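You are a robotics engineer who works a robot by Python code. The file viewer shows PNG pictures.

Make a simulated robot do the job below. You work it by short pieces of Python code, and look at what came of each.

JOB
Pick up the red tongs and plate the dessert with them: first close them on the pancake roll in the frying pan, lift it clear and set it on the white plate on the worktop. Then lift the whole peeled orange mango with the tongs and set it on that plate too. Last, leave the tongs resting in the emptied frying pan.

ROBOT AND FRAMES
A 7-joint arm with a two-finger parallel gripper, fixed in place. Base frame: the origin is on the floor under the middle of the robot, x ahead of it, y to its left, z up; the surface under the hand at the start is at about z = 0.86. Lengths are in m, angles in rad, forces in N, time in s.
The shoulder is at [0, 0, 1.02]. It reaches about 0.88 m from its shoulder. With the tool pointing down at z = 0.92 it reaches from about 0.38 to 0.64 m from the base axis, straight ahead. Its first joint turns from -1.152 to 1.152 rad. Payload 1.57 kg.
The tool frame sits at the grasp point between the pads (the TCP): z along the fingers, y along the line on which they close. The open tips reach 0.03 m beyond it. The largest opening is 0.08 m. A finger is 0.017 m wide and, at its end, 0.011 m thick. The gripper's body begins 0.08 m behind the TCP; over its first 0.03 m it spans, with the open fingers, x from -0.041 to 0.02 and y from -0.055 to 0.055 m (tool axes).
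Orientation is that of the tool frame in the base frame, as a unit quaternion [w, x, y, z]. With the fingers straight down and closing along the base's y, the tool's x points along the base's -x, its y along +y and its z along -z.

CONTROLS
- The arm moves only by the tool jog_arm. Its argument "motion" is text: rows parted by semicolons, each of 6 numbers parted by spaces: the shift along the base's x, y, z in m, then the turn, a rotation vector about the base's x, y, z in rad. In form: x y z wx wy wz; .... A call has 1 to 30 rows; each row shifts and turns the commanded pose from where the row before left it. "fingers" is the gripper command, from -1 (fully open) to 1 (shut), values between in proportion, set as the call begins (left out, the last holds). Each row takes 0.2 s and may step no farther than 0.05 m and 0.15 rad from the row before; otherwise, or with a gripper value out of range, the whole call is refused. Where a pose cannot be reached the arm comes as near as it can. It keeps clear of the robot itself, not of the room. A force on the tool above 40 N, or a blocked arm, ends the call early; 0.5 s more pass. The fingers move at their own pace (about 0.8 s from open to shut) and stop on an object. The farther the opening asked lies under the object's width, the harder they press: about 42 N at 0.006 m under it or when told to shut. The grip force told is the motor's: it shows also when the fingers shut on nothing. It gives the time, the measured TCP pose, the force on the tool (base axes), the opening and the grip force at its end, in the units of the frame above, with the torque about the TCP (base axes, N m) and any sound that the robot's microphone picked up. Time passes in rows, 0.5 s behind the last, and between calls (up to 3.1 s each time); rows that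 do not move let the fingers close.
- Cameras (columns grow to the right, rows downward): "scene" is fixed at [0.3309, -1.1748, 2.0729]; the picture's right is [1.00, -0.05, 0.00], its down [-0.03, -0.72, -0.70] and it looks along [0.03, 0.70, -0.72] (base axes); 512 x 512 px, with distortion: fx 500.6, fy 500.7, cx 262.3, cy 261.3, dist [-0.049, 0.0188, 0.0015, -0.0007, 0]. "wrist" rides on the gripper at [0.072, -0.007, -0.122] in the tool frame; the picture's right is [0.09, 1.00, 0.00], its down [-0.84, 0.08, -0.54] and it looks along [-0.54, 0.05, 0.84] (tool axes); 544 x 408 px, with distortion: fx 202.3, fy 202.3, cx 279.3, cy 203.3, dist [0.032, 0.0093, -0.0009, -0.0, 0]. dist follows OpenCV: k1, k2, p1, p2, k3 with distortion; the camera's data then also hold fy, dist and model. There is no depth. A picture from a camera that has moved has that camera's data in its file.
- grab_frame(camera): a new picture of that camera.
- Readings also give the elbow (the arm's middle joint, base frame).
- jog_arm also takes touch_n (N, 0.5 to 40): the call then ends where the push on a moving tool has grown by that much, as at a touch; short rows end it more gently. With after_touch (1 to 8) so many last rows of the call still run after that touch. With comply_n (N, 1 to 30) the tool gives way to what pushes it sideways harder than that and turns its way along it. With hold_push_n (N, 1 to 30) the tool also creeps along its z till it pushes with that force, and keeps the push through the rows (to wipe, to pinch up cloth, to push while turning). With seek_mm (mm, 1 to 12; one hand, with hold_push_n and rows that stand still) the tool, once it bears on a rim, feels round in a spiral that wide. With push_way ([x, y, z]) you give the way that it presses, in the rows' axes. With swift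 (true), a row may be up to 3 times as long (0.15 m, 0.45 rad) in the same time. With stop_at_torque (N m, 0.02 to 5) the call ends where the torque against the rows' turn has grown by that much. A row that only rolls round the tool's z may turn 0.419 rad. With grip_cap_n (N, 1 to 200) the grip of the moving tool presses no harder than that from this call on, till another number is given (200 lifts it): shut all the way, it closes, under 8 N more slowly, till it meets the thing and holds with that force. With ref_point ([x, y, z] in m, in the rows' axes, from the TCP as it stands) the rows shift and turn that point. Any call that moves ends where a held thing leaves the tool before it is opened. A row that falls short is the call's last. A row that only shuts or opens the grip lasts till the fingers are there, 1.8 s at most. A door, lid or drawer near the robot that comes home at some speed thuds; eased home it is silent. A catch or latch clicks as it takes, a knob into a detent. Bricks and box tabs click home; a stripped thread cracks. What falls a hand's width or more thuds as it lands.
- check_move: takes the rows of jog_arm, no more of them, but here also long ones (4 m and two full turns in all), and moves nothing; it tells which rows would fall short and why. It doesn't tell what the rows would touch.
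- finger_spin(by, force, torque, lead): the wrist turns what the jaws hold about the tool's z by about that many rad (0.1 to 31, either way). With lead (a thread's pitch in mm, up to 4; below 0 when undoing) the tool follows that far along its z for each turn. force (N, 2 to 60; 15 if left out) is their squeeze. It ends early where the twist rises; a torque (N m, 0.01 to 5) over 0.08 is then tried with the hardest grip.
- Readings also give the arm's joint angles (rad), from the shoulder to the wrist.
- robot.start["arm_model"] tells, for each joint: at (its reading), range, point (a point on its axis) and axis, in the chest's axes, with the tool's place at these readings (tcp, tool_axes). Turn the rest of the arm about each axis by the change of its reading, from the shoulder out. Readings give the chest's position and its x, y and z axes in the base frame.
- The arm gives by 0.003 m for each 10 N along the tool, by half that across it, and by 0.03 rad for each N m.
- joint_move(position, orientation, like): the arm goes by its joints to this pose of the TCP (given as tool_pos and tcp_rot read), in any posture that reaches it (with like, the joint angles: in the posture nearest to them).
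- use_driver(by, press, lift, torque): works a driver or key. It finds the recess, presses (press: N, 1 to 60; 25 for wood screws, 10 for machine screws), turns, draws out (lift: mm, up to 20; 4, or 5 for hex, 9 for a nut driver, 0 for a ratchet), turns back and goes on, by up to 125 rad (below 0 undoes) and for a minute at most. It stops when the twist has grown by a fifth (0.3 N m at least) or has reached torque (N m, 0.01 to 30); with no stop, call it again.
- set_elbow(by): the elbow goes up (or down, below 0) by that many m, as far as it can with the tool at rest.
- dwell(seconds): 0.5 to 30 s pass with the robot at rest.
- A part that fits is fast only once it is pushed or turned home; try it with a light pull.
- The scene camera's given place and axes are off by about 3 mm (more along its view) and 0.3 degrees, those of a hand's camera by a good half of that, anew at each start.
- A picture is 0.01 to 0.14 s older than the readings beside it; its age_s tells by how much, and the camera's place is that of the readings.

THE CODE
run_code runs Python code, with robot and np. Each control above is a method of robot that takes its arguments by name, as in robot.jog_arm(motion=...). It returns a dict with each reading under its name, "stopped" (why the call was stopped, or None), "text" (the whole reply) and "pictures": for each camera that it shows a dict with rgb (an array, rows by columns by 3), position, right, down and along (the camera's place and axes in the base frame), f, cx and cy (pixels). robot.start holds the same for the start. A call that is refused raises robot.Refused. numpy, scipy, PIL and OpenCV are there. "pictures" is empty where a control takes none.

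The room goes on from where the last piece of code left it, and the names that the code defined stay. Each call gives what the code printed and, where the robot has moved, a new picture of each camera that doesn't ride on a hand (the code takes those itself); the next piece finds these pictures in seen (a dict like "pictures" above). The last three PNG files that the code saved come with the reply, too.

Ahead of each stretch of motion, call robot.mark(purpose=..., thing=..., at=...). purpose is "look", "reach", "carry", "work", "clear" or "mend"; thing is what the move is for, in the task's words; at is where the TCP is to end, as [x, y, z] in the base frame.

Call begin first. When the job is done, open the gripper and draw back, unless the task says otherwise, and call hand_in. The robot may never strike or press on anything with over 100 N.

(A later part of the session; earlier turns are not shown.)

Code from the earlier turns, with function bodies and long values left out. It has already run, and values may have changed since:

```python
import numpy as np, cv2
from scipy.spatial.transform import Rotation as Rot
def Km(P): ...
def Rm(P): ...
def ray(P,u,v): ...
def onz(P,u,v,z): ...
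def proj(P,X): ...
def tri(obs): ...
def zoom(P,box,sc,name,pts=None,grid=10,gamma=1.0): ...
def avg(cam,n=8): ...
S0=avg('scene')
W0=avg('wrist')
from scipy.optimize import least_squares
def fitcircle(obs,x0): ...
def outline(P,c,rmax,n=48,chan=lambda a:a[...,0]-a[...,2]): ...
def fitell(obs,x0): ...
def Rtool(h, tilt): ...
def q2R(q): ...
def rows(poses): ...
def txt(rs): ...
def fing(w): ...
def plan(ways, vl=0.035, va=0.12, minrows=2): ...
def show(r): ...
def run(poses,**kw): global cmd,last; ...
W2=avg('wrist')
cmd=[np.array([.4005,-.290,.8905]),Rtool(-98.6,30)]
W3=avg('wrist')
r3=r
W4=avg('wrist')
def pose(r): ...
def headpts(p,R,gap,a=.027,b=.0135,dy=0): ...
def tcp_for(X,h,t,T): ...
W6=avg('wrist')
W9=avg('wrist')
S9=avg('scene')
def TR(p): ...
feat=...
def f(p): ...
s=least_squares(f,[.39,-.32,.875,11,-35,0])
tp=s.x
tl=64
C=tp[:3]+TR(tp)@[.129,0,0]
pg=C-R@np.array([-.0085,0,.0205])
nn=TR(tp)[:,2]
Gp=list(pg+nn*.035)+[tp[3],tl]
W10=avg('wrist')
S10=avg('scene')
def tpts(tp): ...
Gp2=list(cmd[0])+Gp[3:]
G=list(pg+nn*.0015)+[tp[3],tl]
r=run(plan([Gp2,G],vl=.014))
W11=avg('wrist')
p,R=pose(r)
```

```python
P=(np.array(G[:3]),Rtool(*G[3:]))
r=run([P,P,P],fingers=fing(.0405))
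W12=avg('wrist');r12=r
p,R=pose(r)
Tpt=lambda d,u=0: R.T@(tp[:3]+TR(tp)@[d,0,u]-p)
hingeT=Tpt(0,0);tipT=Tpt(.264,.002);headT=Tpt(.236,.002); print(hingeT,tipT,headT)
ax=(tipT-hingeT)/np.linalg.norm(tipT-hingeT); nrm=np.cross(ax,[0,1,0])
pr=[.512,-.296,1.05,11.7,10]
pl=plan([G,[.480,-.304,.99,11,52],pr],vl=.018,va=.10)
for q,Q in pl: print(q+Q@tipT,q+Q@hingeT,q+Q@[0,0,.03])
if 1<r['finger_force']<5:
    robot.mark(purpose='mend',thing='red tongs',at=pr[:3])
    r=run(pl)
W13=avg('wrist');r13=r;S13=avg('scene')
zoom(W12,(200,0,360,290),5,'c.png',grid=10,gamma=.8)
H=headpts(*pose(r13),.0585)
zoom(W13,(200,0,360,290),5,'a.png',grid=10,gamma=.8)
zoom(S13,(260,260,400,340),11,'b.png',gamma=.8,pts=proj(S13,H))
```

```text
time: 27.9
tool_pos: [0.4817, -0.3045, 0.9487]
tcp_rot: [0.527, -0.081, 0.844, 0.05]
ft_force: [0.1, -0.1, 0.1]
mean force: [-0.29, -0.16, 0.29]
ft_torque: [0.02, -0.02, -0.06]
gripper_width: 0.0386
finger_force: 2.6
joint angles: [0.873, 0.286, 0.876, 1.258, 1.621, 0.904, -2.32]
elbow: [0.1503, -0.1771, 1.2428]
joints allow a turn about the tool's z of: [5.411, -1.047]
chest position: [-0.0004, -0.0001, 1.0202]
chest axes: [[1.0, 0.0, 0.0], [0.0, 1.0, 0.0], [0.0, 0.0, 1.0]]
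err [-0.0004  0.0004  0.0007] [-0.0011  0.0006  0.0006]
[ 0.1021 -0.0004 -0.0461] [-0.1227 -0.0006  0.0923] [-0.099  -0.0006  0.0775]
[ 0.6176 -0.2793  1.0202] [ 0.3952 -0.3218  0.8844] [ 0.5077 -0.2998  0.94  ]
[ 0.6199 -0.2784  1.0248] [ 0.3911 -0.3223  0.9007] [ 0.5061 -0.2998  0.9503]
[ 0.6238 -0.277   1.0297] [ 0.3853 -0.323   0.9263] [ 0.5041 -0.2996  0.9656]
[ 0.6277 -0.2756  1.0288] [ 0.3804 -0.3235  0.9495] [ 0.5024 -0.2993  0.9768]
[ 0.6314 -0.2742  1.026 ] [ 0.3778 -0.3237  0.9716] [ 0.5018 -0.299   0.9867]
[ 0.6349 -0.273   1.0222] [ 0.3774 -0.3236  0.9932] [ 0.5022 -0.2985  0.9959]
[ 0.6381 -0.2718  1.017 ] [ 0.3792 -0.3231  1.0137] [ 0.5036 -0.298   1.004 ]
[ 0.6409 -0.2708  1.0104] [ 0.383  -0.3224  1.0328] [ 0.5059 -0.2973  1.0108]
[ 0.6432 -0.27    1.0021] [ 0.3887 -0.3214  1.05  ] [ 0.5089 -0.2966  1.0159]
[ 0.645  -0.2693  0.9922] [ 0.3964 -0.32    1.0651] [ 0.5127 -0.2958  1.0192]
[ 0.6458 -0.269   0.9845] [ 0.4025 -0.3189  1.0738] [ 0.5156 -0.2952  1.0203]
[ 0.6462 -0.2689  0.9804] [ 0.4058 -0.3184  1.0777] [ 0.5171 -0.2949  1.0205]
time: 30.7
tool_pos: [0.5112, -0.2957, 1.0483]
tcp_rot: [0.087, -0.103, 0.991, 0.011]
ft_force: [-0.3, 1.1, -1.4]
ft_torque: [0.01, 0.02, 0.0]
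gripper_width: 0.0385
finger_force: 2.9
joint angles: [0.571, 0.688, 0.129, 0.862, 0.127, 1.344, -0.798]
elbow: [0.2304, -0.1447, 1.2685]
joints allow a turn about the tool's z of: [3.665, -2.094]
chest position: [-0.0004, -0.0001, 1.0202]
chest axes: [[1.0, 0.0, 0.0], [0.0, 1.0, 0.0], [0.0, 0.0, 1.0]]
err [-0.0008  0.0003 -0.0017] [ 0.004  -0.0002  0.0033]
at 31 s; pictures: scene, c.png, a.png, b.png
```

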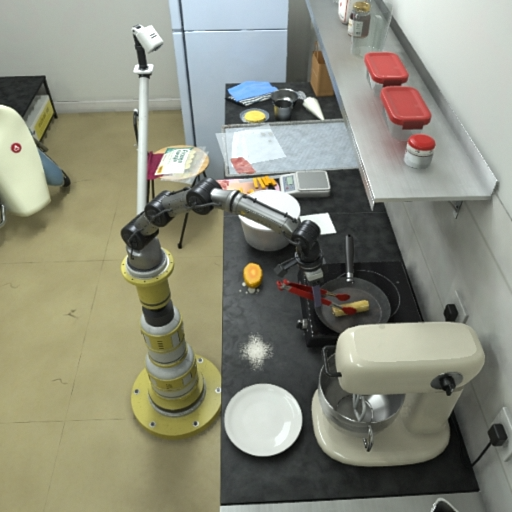

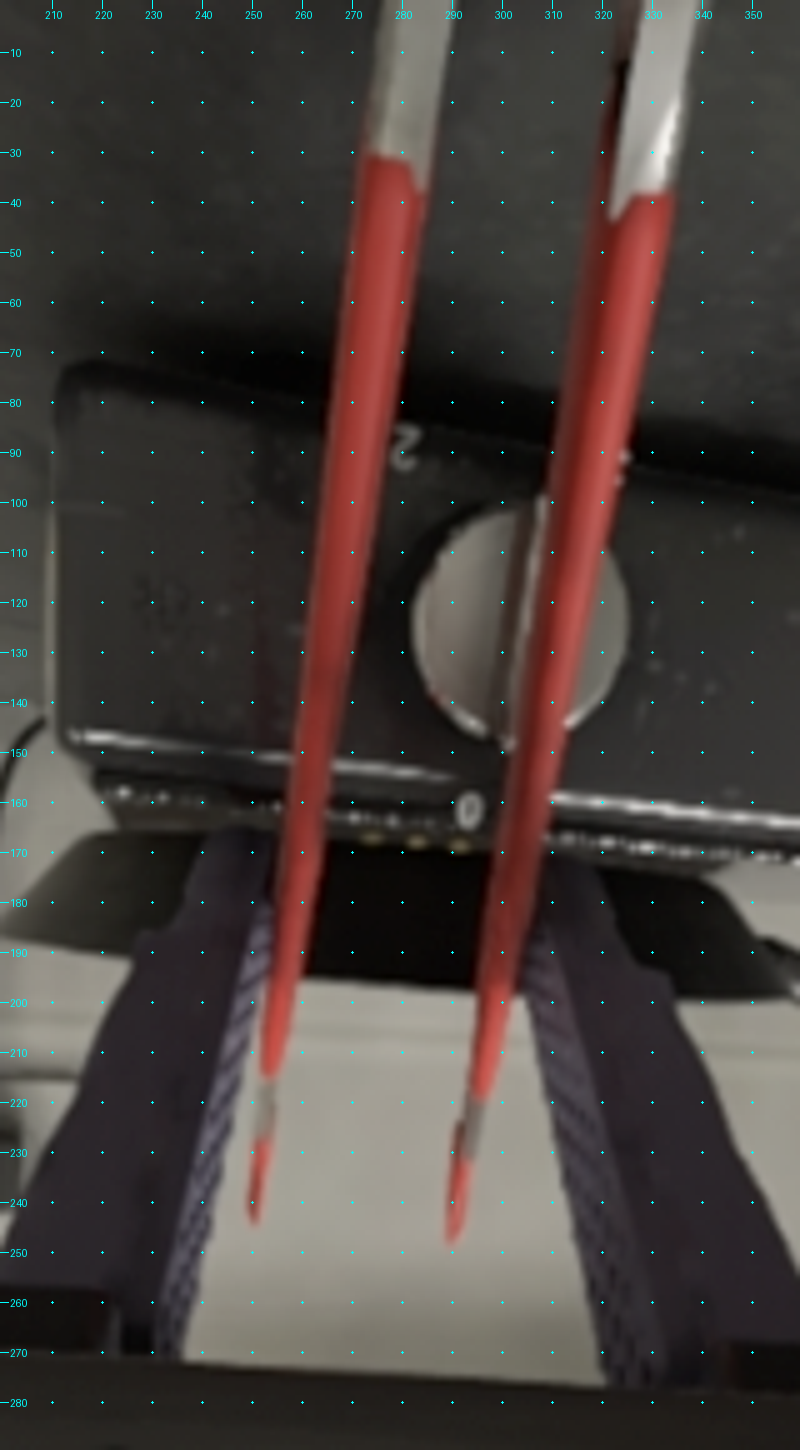

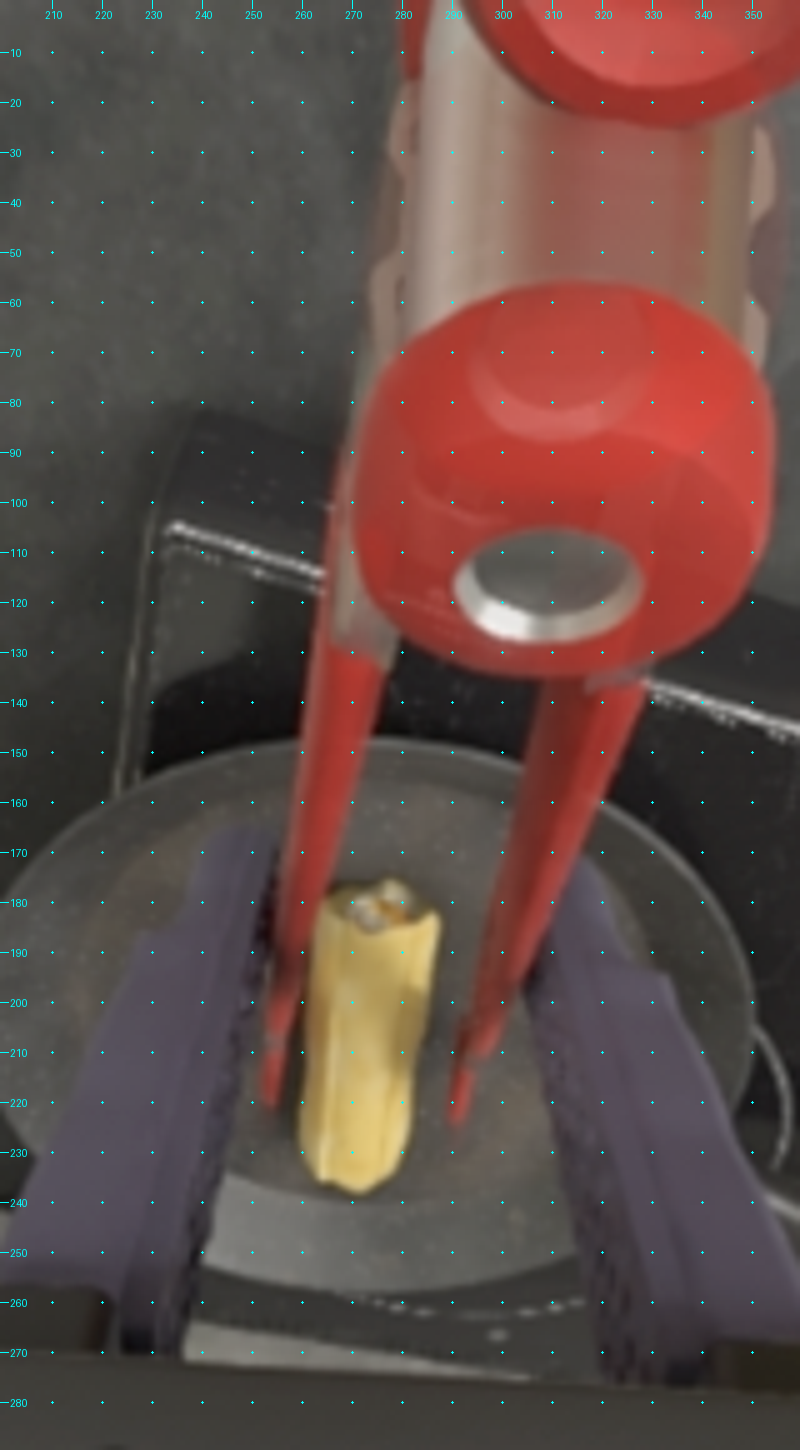

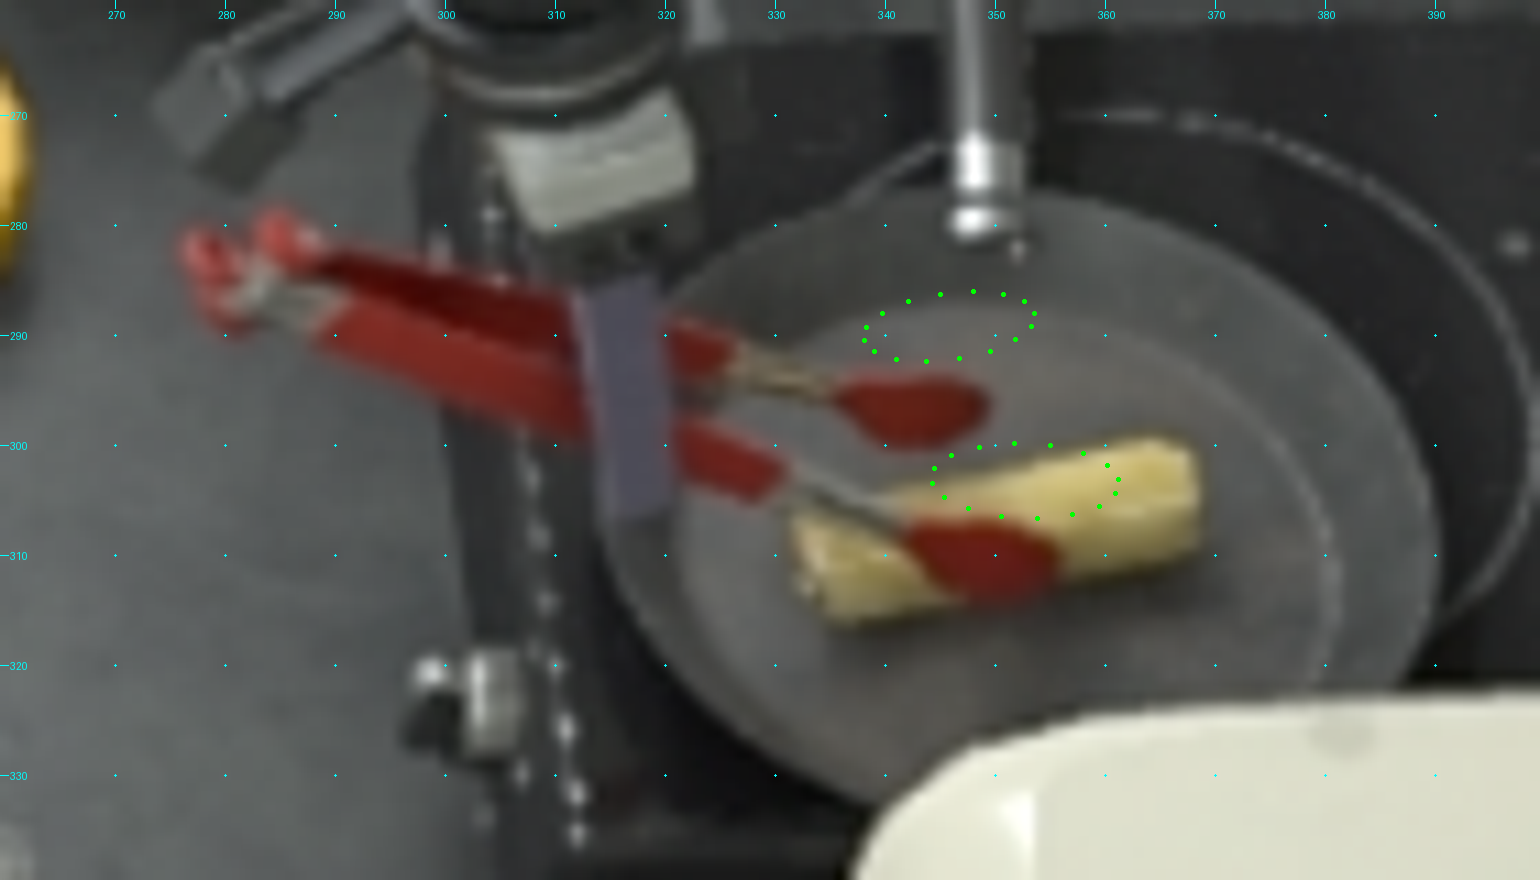

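```python
r=robot.dwell(seconds=1.0); print(r['text'])
W14=avg('wrist');r14=r;S14=avg('scene')
zoom(W14,(200,0,360,290),5,'a.png',grid=10,gamma=.8)
def fit_tongs(feat,x0,k=.116):
    def f(p):
        out=[]
        for P,uv,(d,s,u) in feat:
            q=np.array([d,s*(.0055+p[6]*d),u]); out+=list((proj(P,p[:3]+TR(p)@q)[0]-uv)*(1 if P['f']<300 else .6)*(0.2 if (d<.03 and P['f']<300) else 1))
        out.append(p[5]*.5); return out
    s=least_squares(f,list(x0)+[k]); return s.x,np.round(s.fun,1)
def intool(t,r):
    p,R=pose(r); h=R.T@(t[:3]-p); a=R.T@TR(t)[:,0]; d=(-.0085-h[0])/a[0]
    print('hingeT',h,'phi',np.degrees(np.arctan2(a[2],-a[0])),'d at front edge',d,'z there',h[2]+a[2]*d,'tipT',h+a*.264); return h,a
f12=[(W12,(278,31),(.02,-1,.011)),(W12,(328,38.5),(.02,1,.011)),(W12,(253.3,214.7),(.161,-1,.011)),(W12,(295,218.7),(.161,1,.011)),(W12,(250.3,244.5),(.256,-1,.013)),(W12,(290,248),(.256,1,.013)),(S10,(270,335.7),(0,0,.015))]
t12,e=fit_tongs(f12,tp); print(t12,e); intool(t12,r12)
f13=[(W13,(271,130),(.02,-1,.011)),(W13,(323,137),(.02,1,.011)),(W13,(309,116),(0,0,.015)),(W13,(254,207),(.161,-1,.011)),(W13,(295.3,210.5),(.161,1,.011)),(W13,(253.3,221.3),(.254,-1,.0135)),(W13,(291,224.5),(.254,1,.0135)),(S13,(330,302),(.161,-1,.005)),(S13,(326.3,291.5),(.161,1,.005)),(S13,(356,311),(.264,-1,0)),(S13,(349.5,296.5),(.264,1,0)),(S13,(285,280.5),(0,0,.015))]
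t13,e=fit_tongs(f13,[.42,-.31,1.1,11,35,0]); print(t13,e); intool(t13,r13)
f3=[(W3,(280.5,7.5),(.02,-1,.011)),(W3,(335,15),(.02,1,.011)),(W3,(252,210.7),(.161,-1,.011)),(W3,(297.7,214.5),(.161,1,.011)),(W3,(248.7,243.3),(.256,-1,.013)),(W3,(292.2,246.3),(.256,1,.013)),(S0,(275,297),(0,0,.015))]
t3,e=fit_tongs(f3,[.417,-.178,.872,-98,0,0]); print(t3,e); intool(t3,r3)
print(np.abs(W14['rgb'].astype(int)-W13['rgb']).max())
```

```text
time: 31.9
tool_pos: [0.5111, -0.2956, 1.0483]
tcp_rot: [0.088, -0.103, 0.991, 0.012]
ft_force: [-0.5, 0.3, -1.9]
mean force: [-0.32, 0.22, -1.42]
ft_torque: [-0.02, 0.0, 0.02]
gripper_width: 0.0385
finger_force: 2.0
joint angles: [0.571, 0.686, 0.129, 0.864, 0.131, 1.34, -0.799]
elbow: [0.2304, -0.1447, 1.2685]
chest position: [-0.0004, -0.0001, 1.0202]
chest axes: [[1.0, 0.0, 0.0], [0.0, 1.0, 0.0], [0.0, 0.0, 1.0]]
[  0.4     -0.3204   0.873   10.8675 -34.1541   0.7826   0.0849] [ 0.2  0.1 -0.5 -0.2  0.6  0.2 -0.2 -0.1 -0.6  0.1  0.2 -0.1 -0.3 -0.2
  0.4]
hingeT [ 0.1046 -0.     -0.0416] phi 29.802579458474817 d at front edge 0.13029275617173844 z there 0.023167049373476203 tipT [-0.1245 -0.0004  0.0896]
[ 0.4261 -0.3129  1.097  11.7866 35.3964  0.549   0.0904] [ 0.6  0.9 -0.9  0.4 -0.1 -1.9  1.3  1.  -0.3  0.8 -0.9 -0.8  0.4 -0.9
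  0.7 -0.2  0.  -0.4  0.4  1.1 -0.1  0.6  1.  -0.2  0.3]
hingeT [ 0.077   0.0009 -0.0631] phi 45.453364275545134 d at front edge 0.1218548596907795 z there 0.02370294595848324 tipT [-0.1082 -0.0001  0.125 ]
[  0.4157  -0.1768   0.8692 -98.4962  -1.0844   0.0153   0.0942] [ 0.4 -0.  -0.7 -0.2  0.8  0.3 -0.2  0.1 -0.7 -0.2  0.2 -0.1 -0.3 -0.2
  0. ]
hingeT [ 0.1081 -0.0012 -0.0389] phi 29.092101912413963 d at front edge 0.13340478717409035 z there 0.02596729899572261 tipT [-0.1226 -0.0022  0.0895]
208
at 32 s; pictures: scene, a.png
```

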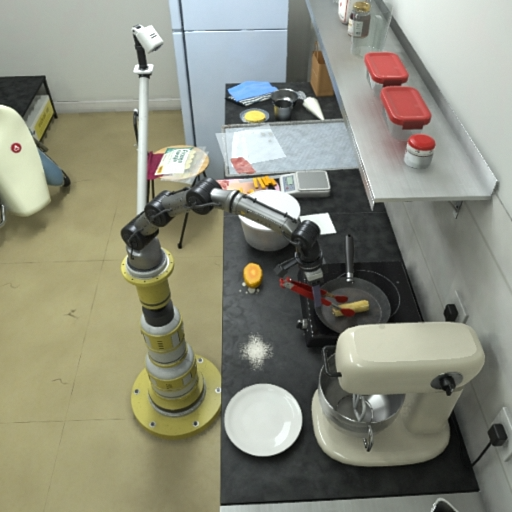

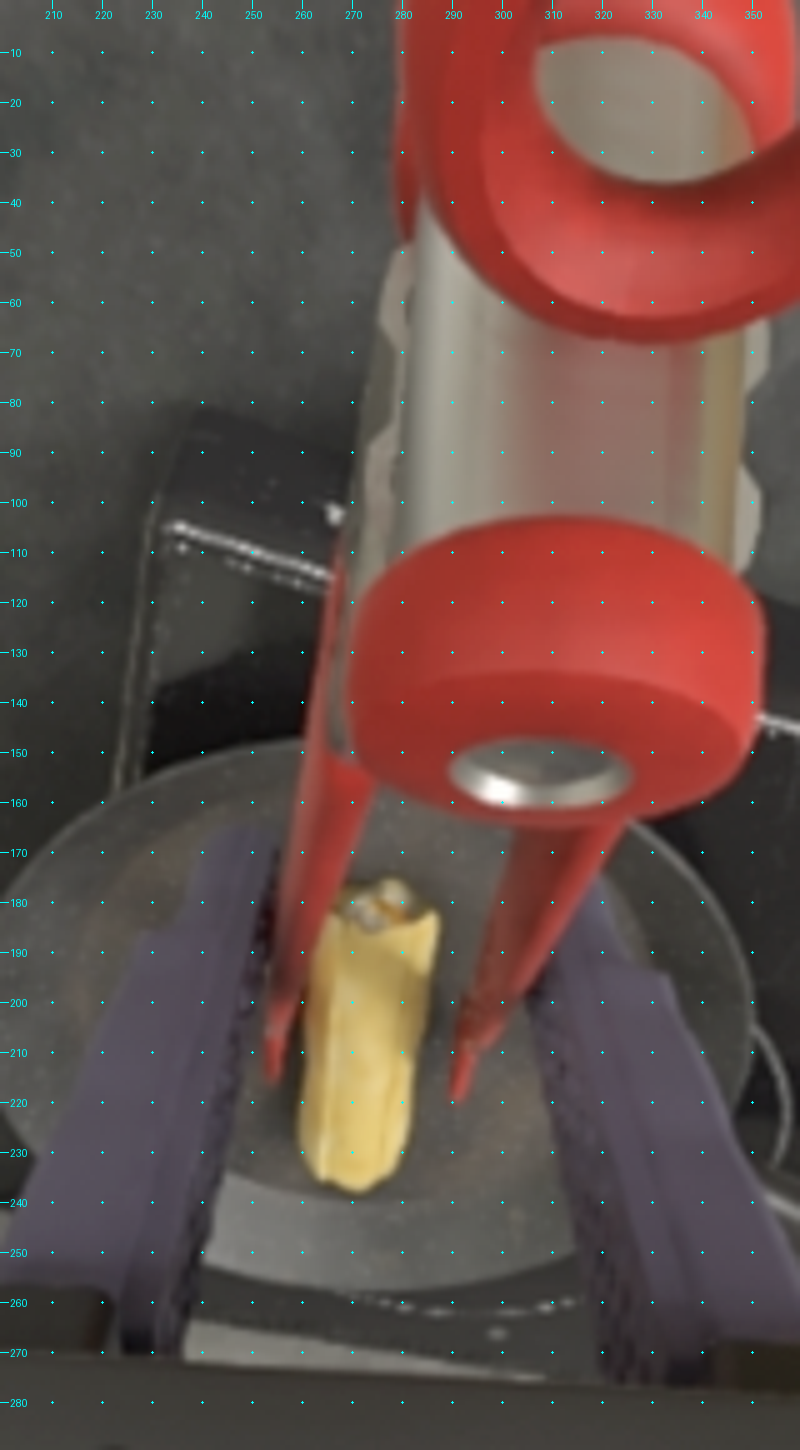

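```python
f14=[(W14,(269,152),(.02,-1,.011)),(W14,(307,154),(0,0,.015)),(W14,(254,216),(.254,-1,.0135)),(W14,(291,220),(.254,1,.0135))]
lin=lambda a:(a.astype(float)/255)**2.2
print(np.round(lin(S0['rgb'][270:279,238:268,0]),2)[[0,2,4,6,8]])
print(np.round(lin(W0['rgb'][144:185,[364,368,372,376,380],0]),2).T)
zoom(W13,(440,0,544,90),10,'a.png',gamma=.8); zoom(W6,(440,0,544,90),10,'c.png',gamma=.8)
zoom(S14,(260,260,400,340),11,'b.png',gamma=.8)
print(np.round(lin(W2['rgb'][238,240:304,0]),2)); print(np.round(lin(W4['rgb'][237,242:300,2]),2));print(np.round(lin(W11['rgb'][238,238:302,2]),2))
```

```text
[[0.1  0.1  0.1  0.1  0.11 0.26 0.69 0.92 0.97 0.94 0.92 0.9  0.91 0.96
  1.   1.   0.99 0.92 0.88 0.87 0.88 0.88 0.76 0.35 0.08 0.03 0.03 0.03
  0.03 0.03]
 [0.09 0.08 0.07 0.07 0.09 0.26 0.76 0.99 0.99 0.96 0.92 0.9  0.94 1.
  1.   1.   1.   0.92 0.87 0.86 0.88 0.88 0.77 0.36 0.11 0.04 0.03 0.03
  0.03 0.04]
 [0.08 0.07 0.07 0.07 0.09 0.27 0.66 0.87 0.97 0.96 0.92 0.9  0.89 0.92
  0.97 1.   0.99 0.91 0.85 0.86 0.88 0.88 0.77 0.4  0.14 0.06 0.04 0.04
  0.04 0.04]
 [0.08 0.07 0.07 0.07 0.1  0.24 0.52 0.8  0.94 0.94 0.93 0.92 0.9  0.89
  0.89 0.88 0.88 0.87 0.88 0.88 0.88 0.85 0.57 0.23 0.08 0.05 0.05 0.04
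  0.04 0.04]
 [0.08 0.07 0.07 0.07 0.09 0.14 0.35 0.63 0.88 0.94 0.93 0.92 0.91 0.91
  0.92 0.92 0.92 0.9  0.89 0.89 0.88 0.75 0.33 0.11 0.06 0.05 0.04 0.04
  0.05 0.05]]
[[0.26 0.51 0.6  0.54 0.35 0.18 0.3  0.38 0.48 0.57 0.76 0.96 0.92 0.84
  0.84 0.86 0.87 0.87 0.86 0.86 0.87 0.87 0.86 0.87 0.86 0.86 0.86 0.87
  0.87 0.86 0.85 0.84 0.82 0.62 0.2  0.04 0.02 0.02 0.02 0.02 0.02]
 [0.04 0.04 0.04 0.09 0.24 0.28 0.24 0.31 0.42 0.54 0.78 0.85 0.85 0.85
  0.86 0.86 0.85 0.84 0.85 0.85 0.86 0.87 0.9  0.92 0.92 0.89 0.85 0.85
  0.86 0.86 0.86 0.86 0.85 0.69 0.25 0.05 0.03 0.02 0.02 0.02 0.02]
 [0.05 0.04 0.04 0.05 0.08 0.18 0.31 0.41 0.5  0.62 0.8  0.86 0.87 0.86
  0.86 0.86 0.86 0.85 0.84 0.87 0.89 0.92 0.93 0.94 0.92 0.91 0.88 0.86
  0.86 0.86 0.86 0.87 0.87 0.83 0.55 0.14 0.03 0.02 0.02 0.02 0.02]
 [0.05 0.05 0.05 0.04 0.05 0.13 0.35 0.51 0.64 0.82 0.87 0.87 0.88 0.88
  0.88 0.87 0.85 0.84 0.86 0.89 0.92 0.92 0.94 0.94 0.93 0.92 0.88 0.86
  0.86 0.87 0.87 0.87 0.84 0.64 0.19 0.03 0.02 0.02 0.02 0.02 0.02]
 [0.05 0.05 0.05 0.05 0.05 0.1  0.26 0.42 0.56 0.72 0.87 0.9  0.88 0.88
  0.88 0.88 0.87 0.86 0.86 0.87 0.87 0.88 0.89 0.89 0.88 0.87 0.87 0.86
  0.87 0.88 0.88 0.85 0.67 0.25 0.04 0.02 0.02 0.02 0.02 0.02 0.02]]
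[0.04 0.04 0.04 0.05 0.11 0.26 0.39 0.4  0.24 0.09 0.04 0.03 0.03 0.03
 0.03 0.03 0.03 0.03 0.03 0.03 0.03 0.03 0.03 0.03 0.03 0.03 0.03 0.03
 0.03 0.03 0.02 0.02 0.02 0.02 0.02 0.03 0.03 0.03 0.03 0.03 0.03 0.03
 0.03 0.03 0.03 0.03 0.03 0.04 0.04 0.04 0.03 0.03 0.03 0.03 0.05 0.1
 0.21 0.3  0.2  0.11 0.06 0.04 0.04 0.04]
[0.78 0.78 0.76 0.77 0.74 0.55 0.16 0.04 0.12 0.43 0.73 0.78 0.78 0.79
 0.8  0.8  0.8  0.8  0.8  0.8  0.8  0.81 0.8  0.81 0.8  0.8  0.8  0.81
 0.8  0.81 0.8  0.8  0.81 0.81 0.81 0.81 0.82 0.83 0.83 0.84 0.84 0.84
 0.85 0.86 0.88 0.89 0.89 0.89 0.89 0.69 0.16 0.03 0.02 0.18 0.74 0.88
 0.86 0.86]
[0.25 0.25 0.25 0.25 0.25 0.21 0.08 0.02 0.04 0.14 0.23 0.25 0.25 0.25
 0.25 0.25 0.25 0.25 0.25 0.25 0.25 0.25 0.25 0.25 0.25 0.25 0.25 0.25
 0.25 0.25 0.25 0.24 0.24 0.24 0.23 0.23 0.23 0.23 0.23 0.23 0.24 0.24
 0.24 0.24 0.24 0.24 0.24 0.24 0.25 0.25 0.25 0.25 0.25 0.25 0.25 0.22
 0.08 0.03 0.05 0.09 0.18 0.23 0.25 0.25]
at 32 s; pictures: a.png, c.png, b.png
```

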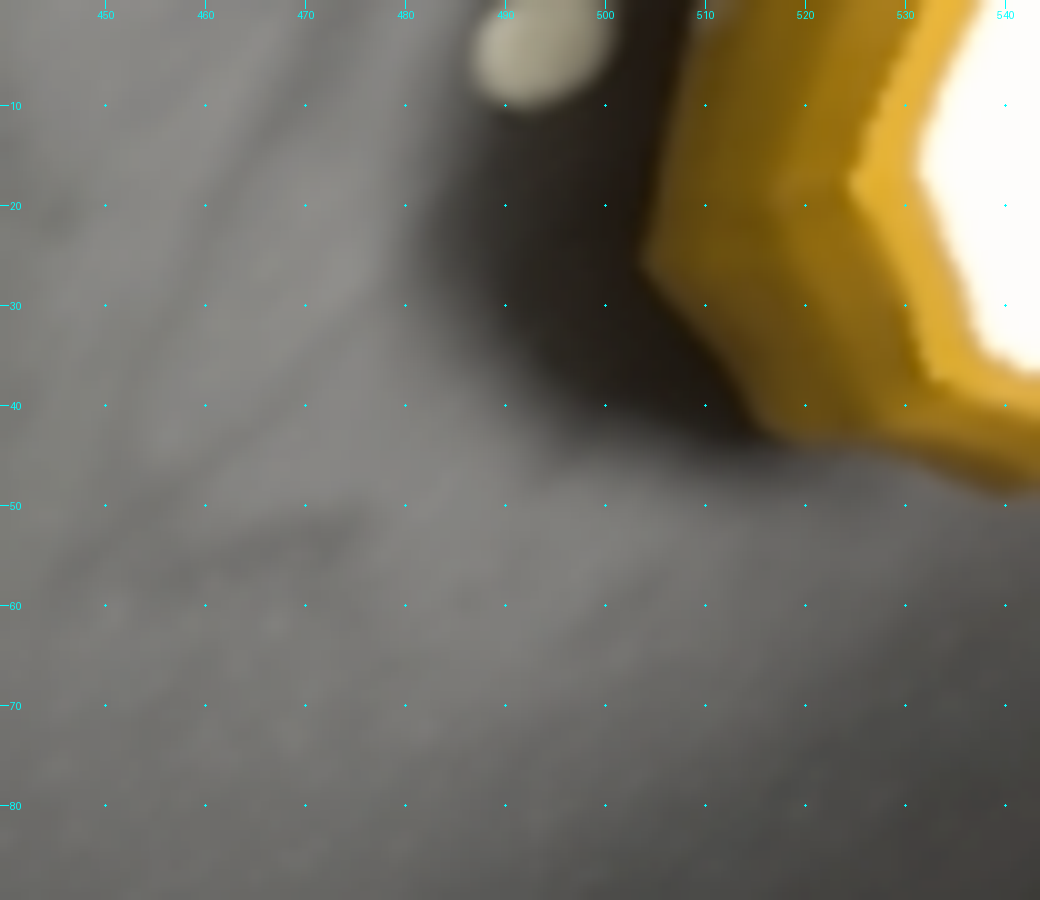

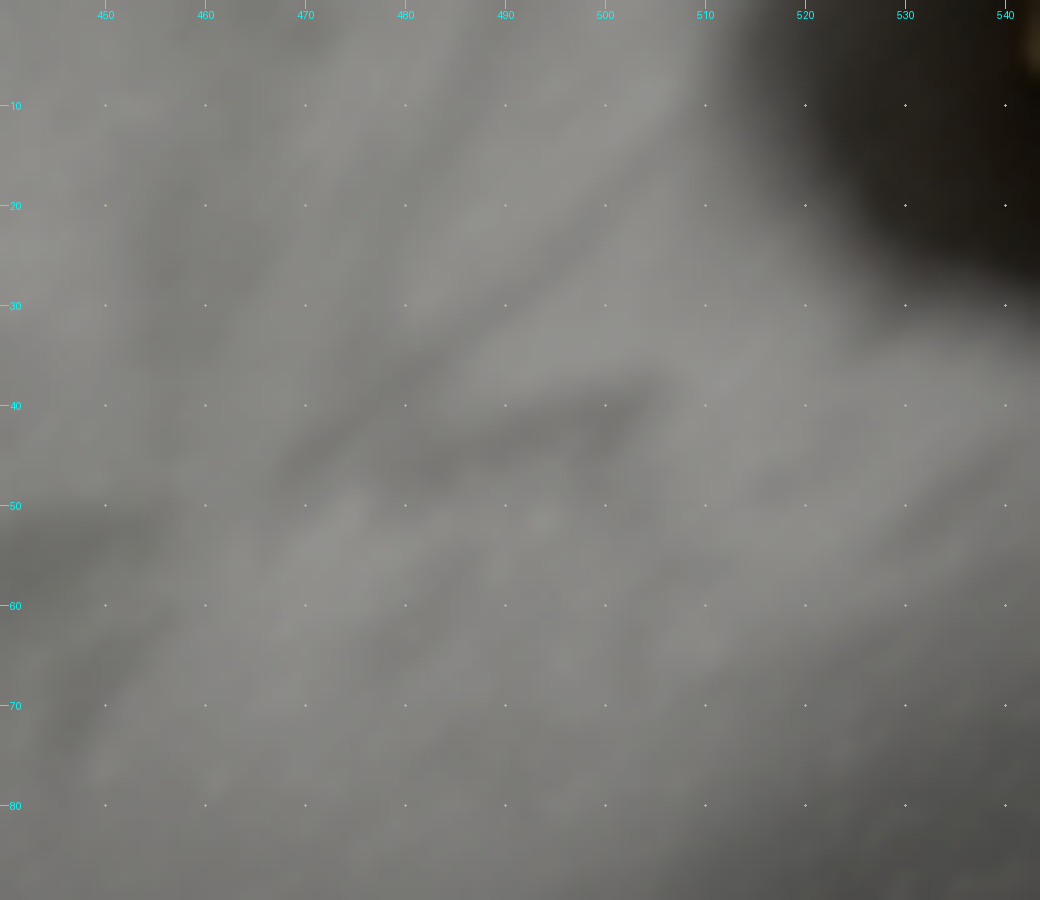

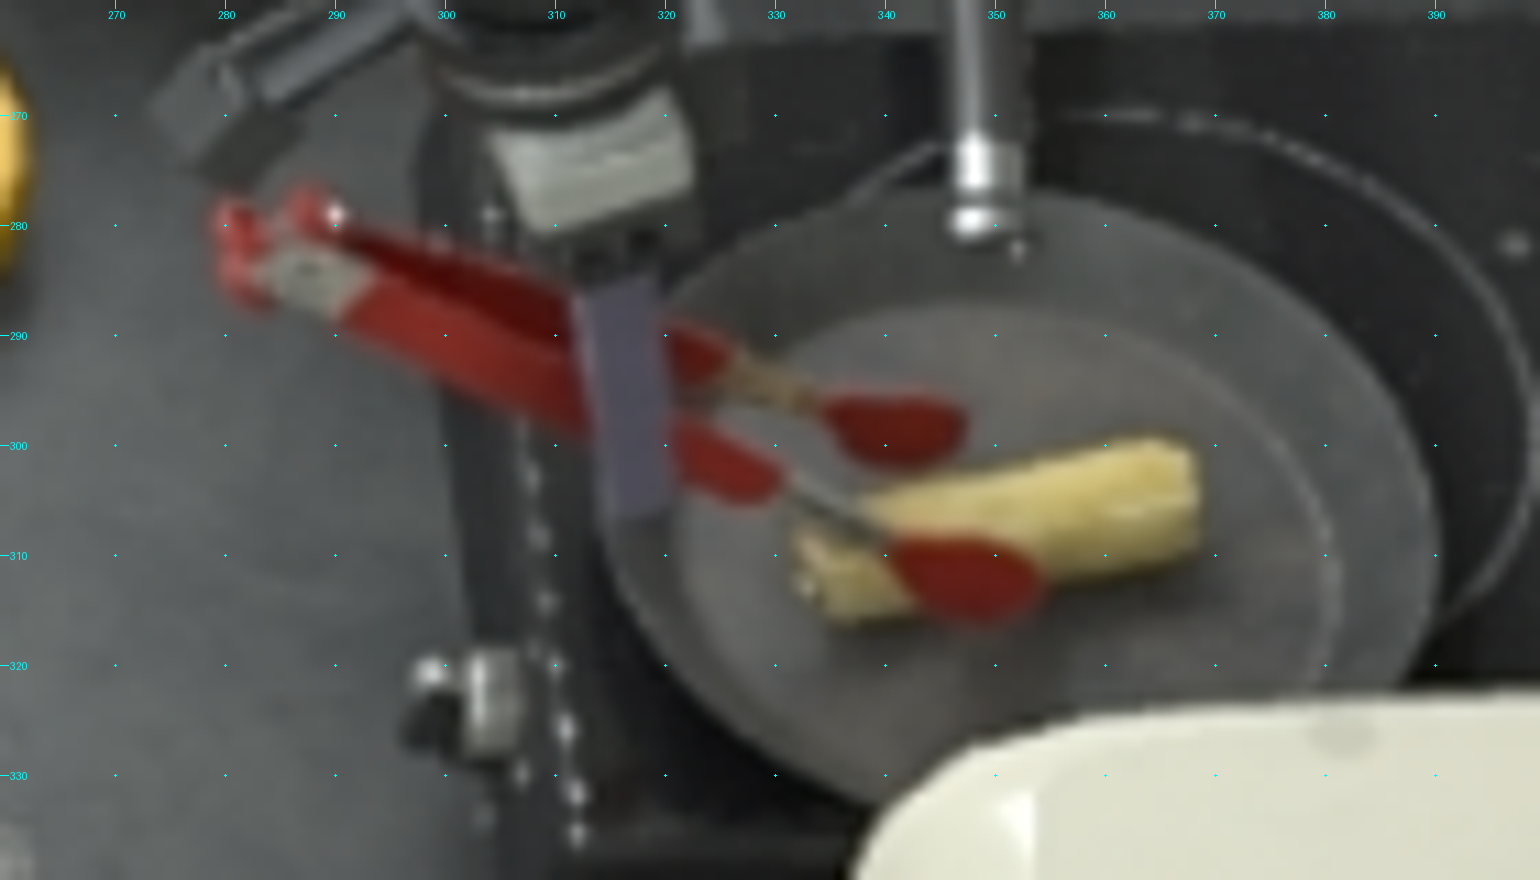

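```python
gr=[.5232,-.2944,1.016,11.7,3]
robot.mark(purpose='reach',thing='pancake roll',at=gr[:3])
r=run(plan([pr,gr],vl=.008,va=.04),touch_n=5)
W15=avg('wrist');r15=r;S15=avg('scene')
zoom(W15,(200,0,360,290),5,'a.png',grid=10,gamma=.8)
zoom(S15,(260,260,400,340),11,'b.png',gamma=.8)
```

```text
time: 34.1
tool_pos: [0.5231, -0.2929, 1.0153]
tcp_rot: [0.027, -0.102, 0.994, 0.005]
ft_force: [0.8, 0.1, -2.1]
ft_torque: [0.02, 0.0, -0.01]
gripper_width: 0.0385
finger_force: 2.6
joint angles: [0.525, 0.822, 0.094, 0.752, 0.038, 1.436, -0.737]
elbow: [0.2564, -0.1476, 1.2349]
joints allow a turn about the tool's z of: [3.665, -2.269]
chest position: [-0.0004, -0.0001, 1.0202]
chest axes: [[1.0, 0.0, 0.0], [0.0, 1.0, 0.0], [0.0, 0.0, 1.0]]
err [-0.0001  0.0015 -0.0007] [ 0.0048 -0.0015  0.0004]
at 34 s; pictures: scene, a.png, b.png
```

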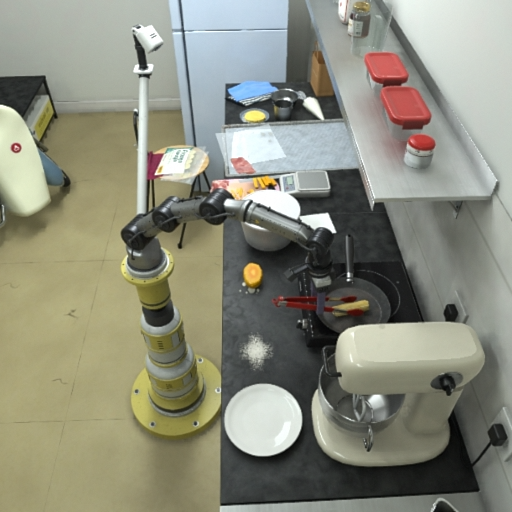

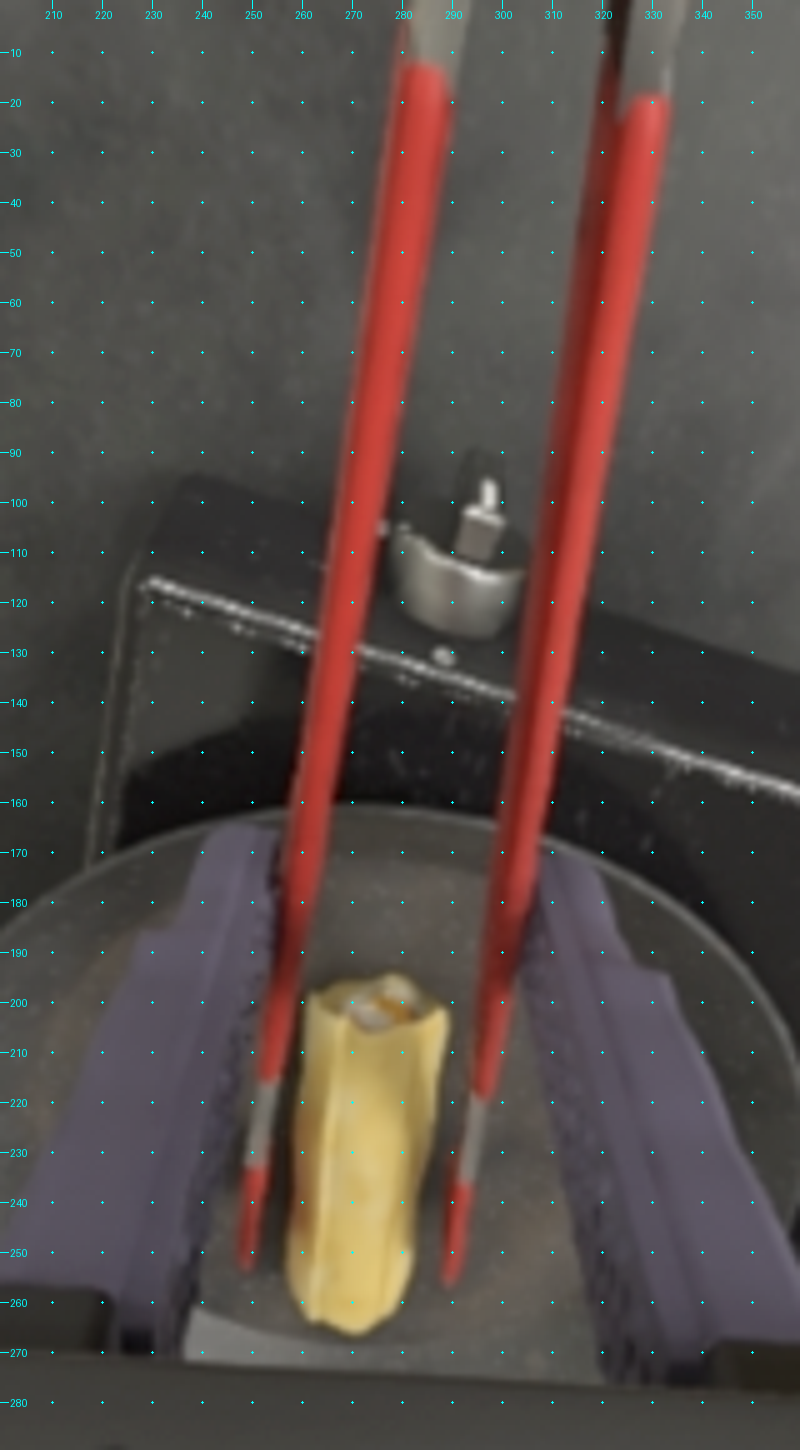

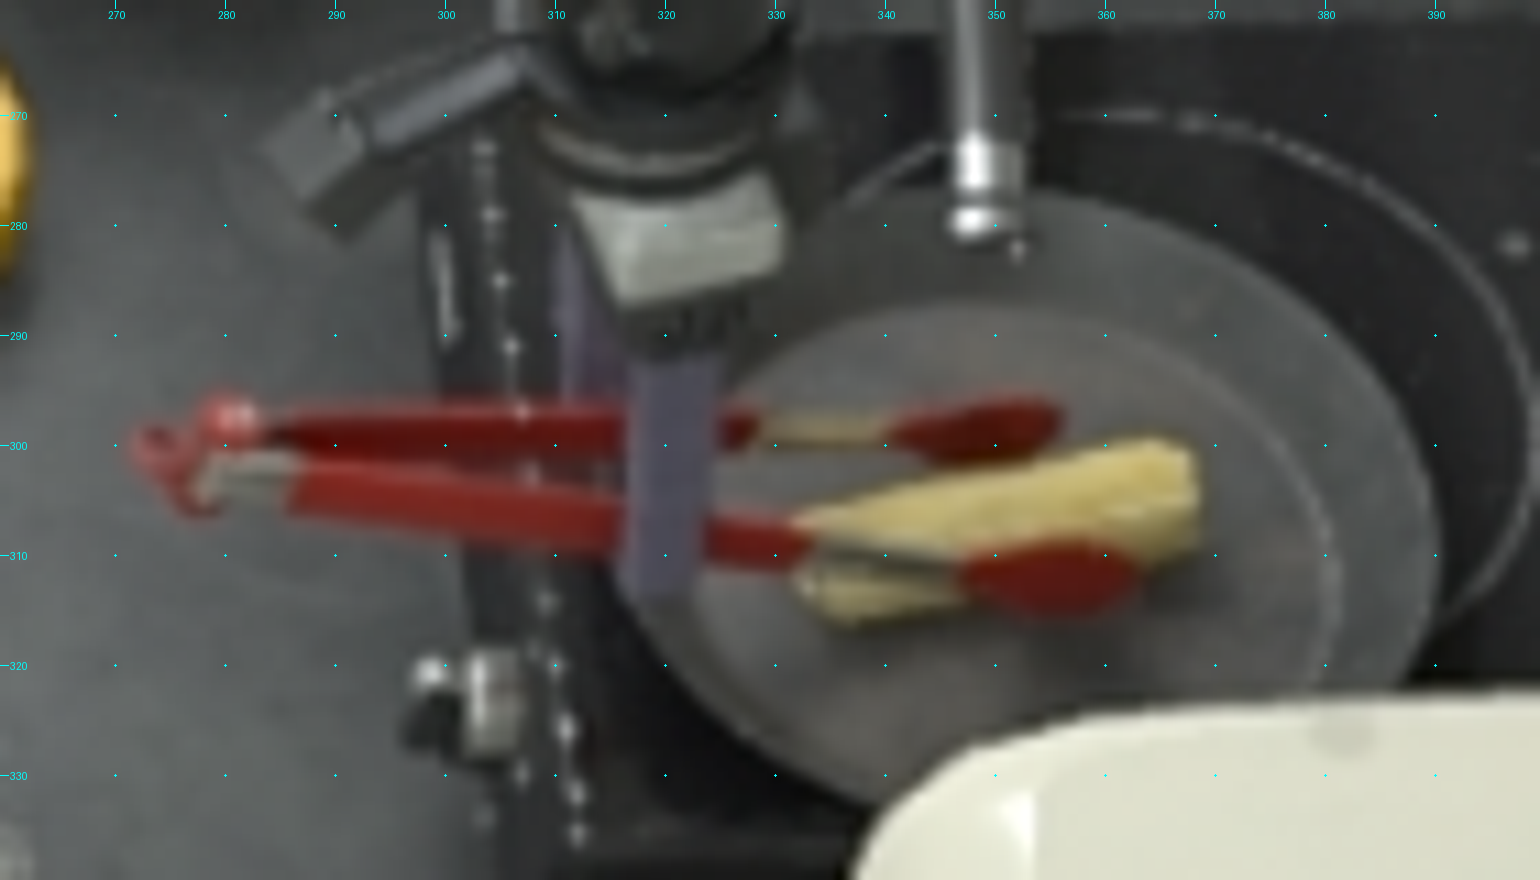

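```python
P=(np.array(gr[:3]),Rtool(*gr[3:]))
robot.mark(purpose='work',thing='close the tongs on the pancake roll',at=gr[:3])
r=run([P,P,P],fingers=fing(.0255))
W16=avg('wrist');r16=r
zoom(W16,(200,0,360,290),5,'a.png',grid=10,gamma=.8)
```

```text
time: 35.7
tool_pos: [0.5232, -0.2929, 1.015]
tcp_rot: [0.027, -0.103, 0.994, 0.005]
ft_force: [-0.3, 0.3, 0.1]
mean force: [0.19, 0.03, -0.08]
ft_torque: [0.05, -0.01, -0.01]
gripper_width: 0.0267
finger_force: 10.4
joint angles: [0.527, 0.822, 0.094, 0.752, 0.038, 1.435, -0.738]
elbow: [0.2564, -0.1476, 1.2349]
joints allow a turn about the tool's z of: [3.665, -2.269]
chest position: [-0.0004, -0.0001, 1.0202]
chest axes: [[1.0, 0.0, 0.0], [0.0, 1.0, 0.0], [0.0, 0.0, 1.0]]
err [ 0.      0.0015 -0.001 ] [ 0.0048 -0.0015  0.0024]
at 36 s; pictures: scene, a.png
```

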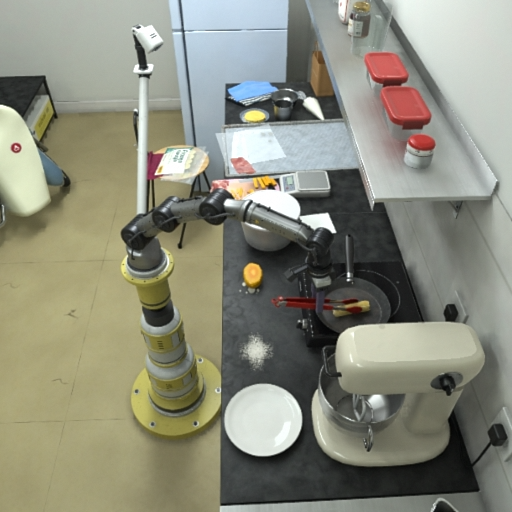

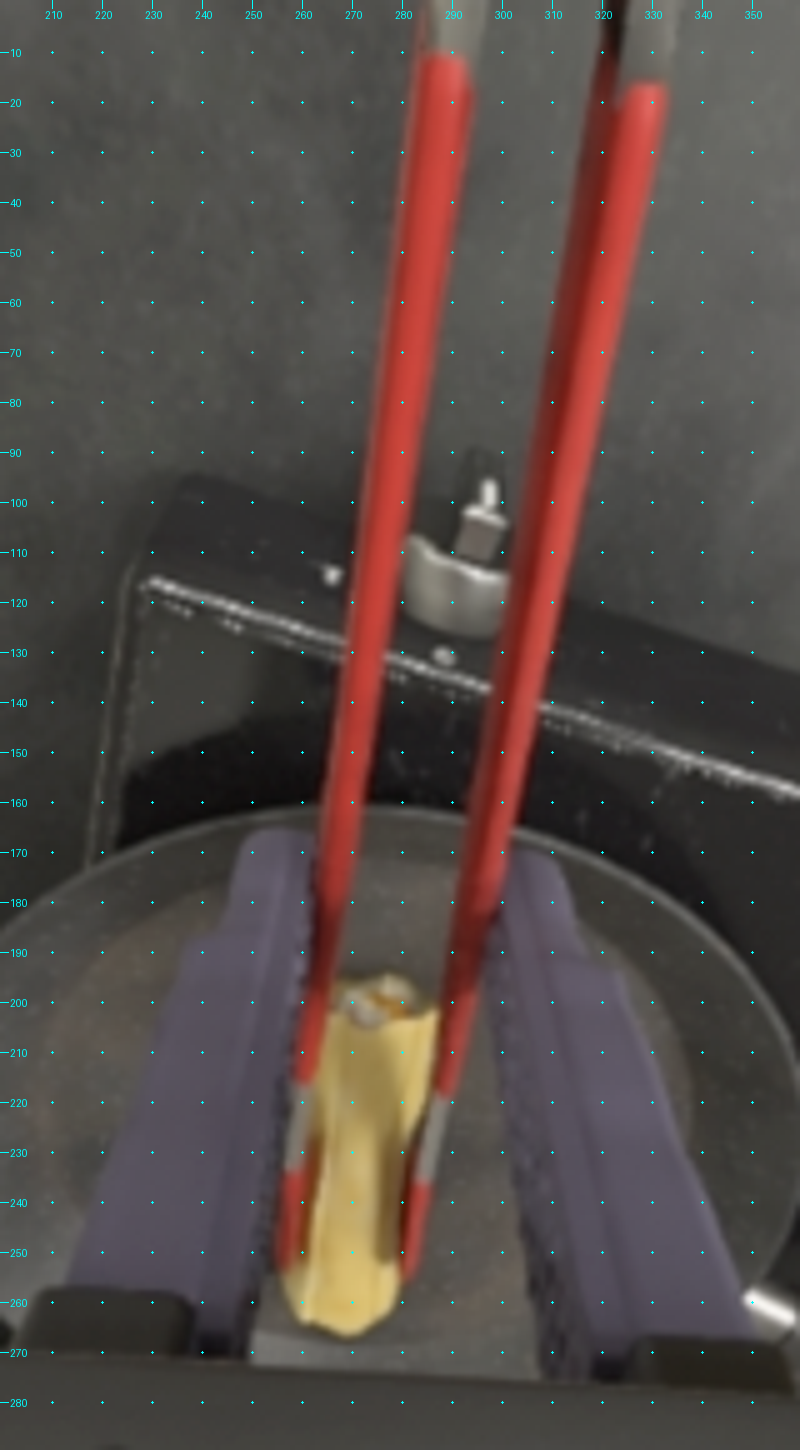

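```python
l1=[.519,-.2953,1.046,11.7,4]
robot.mark(purpose='carry',thing='pancake roll',at=[.365,-.46,.955])
r=run(plan([gr,l1],vl=.008))
W17=avg('wrist');r17=r;S17=avg('scene')
zoom(W17,(200,0,360,290),5,'a.png',grid=10,gamma=.8)
zoom(S17,(260,260,400,340),11,'b.png',gamma=.8)
```

```text
time: 37.2
tool_pos: [0.5193, -0.2939, 1.0461]
tcp_rot: [0.035, -0.104, 0.994, 0.003]
ft_force: [0.6, -0.2, -1.0]
ft_torque: [-0.02, 0.06, -0.01]
gripper_width: 0.0265
finger_force: 8.9
joint angles: [0.532, 0.812, 0.061, 0.719, 0.045, 1.497, -0.742]
elbow: [0.2515, -0.1496, 1.245]
joints allow a turn about the tool's z of: [3.665, -2.269]
chest position: [-0.0004, -0.0001, 1.0202]
chest axes: [[1.0, 0.0, 0.0], [0.0, 1.0, 0.0], [0.0, 0.0, 1.0]]
err [0.0003 0.0014 0.0001] [-0.0012 -0.0007  0.0042]
at 38 s; pictures: scene, a.png, b.png
```

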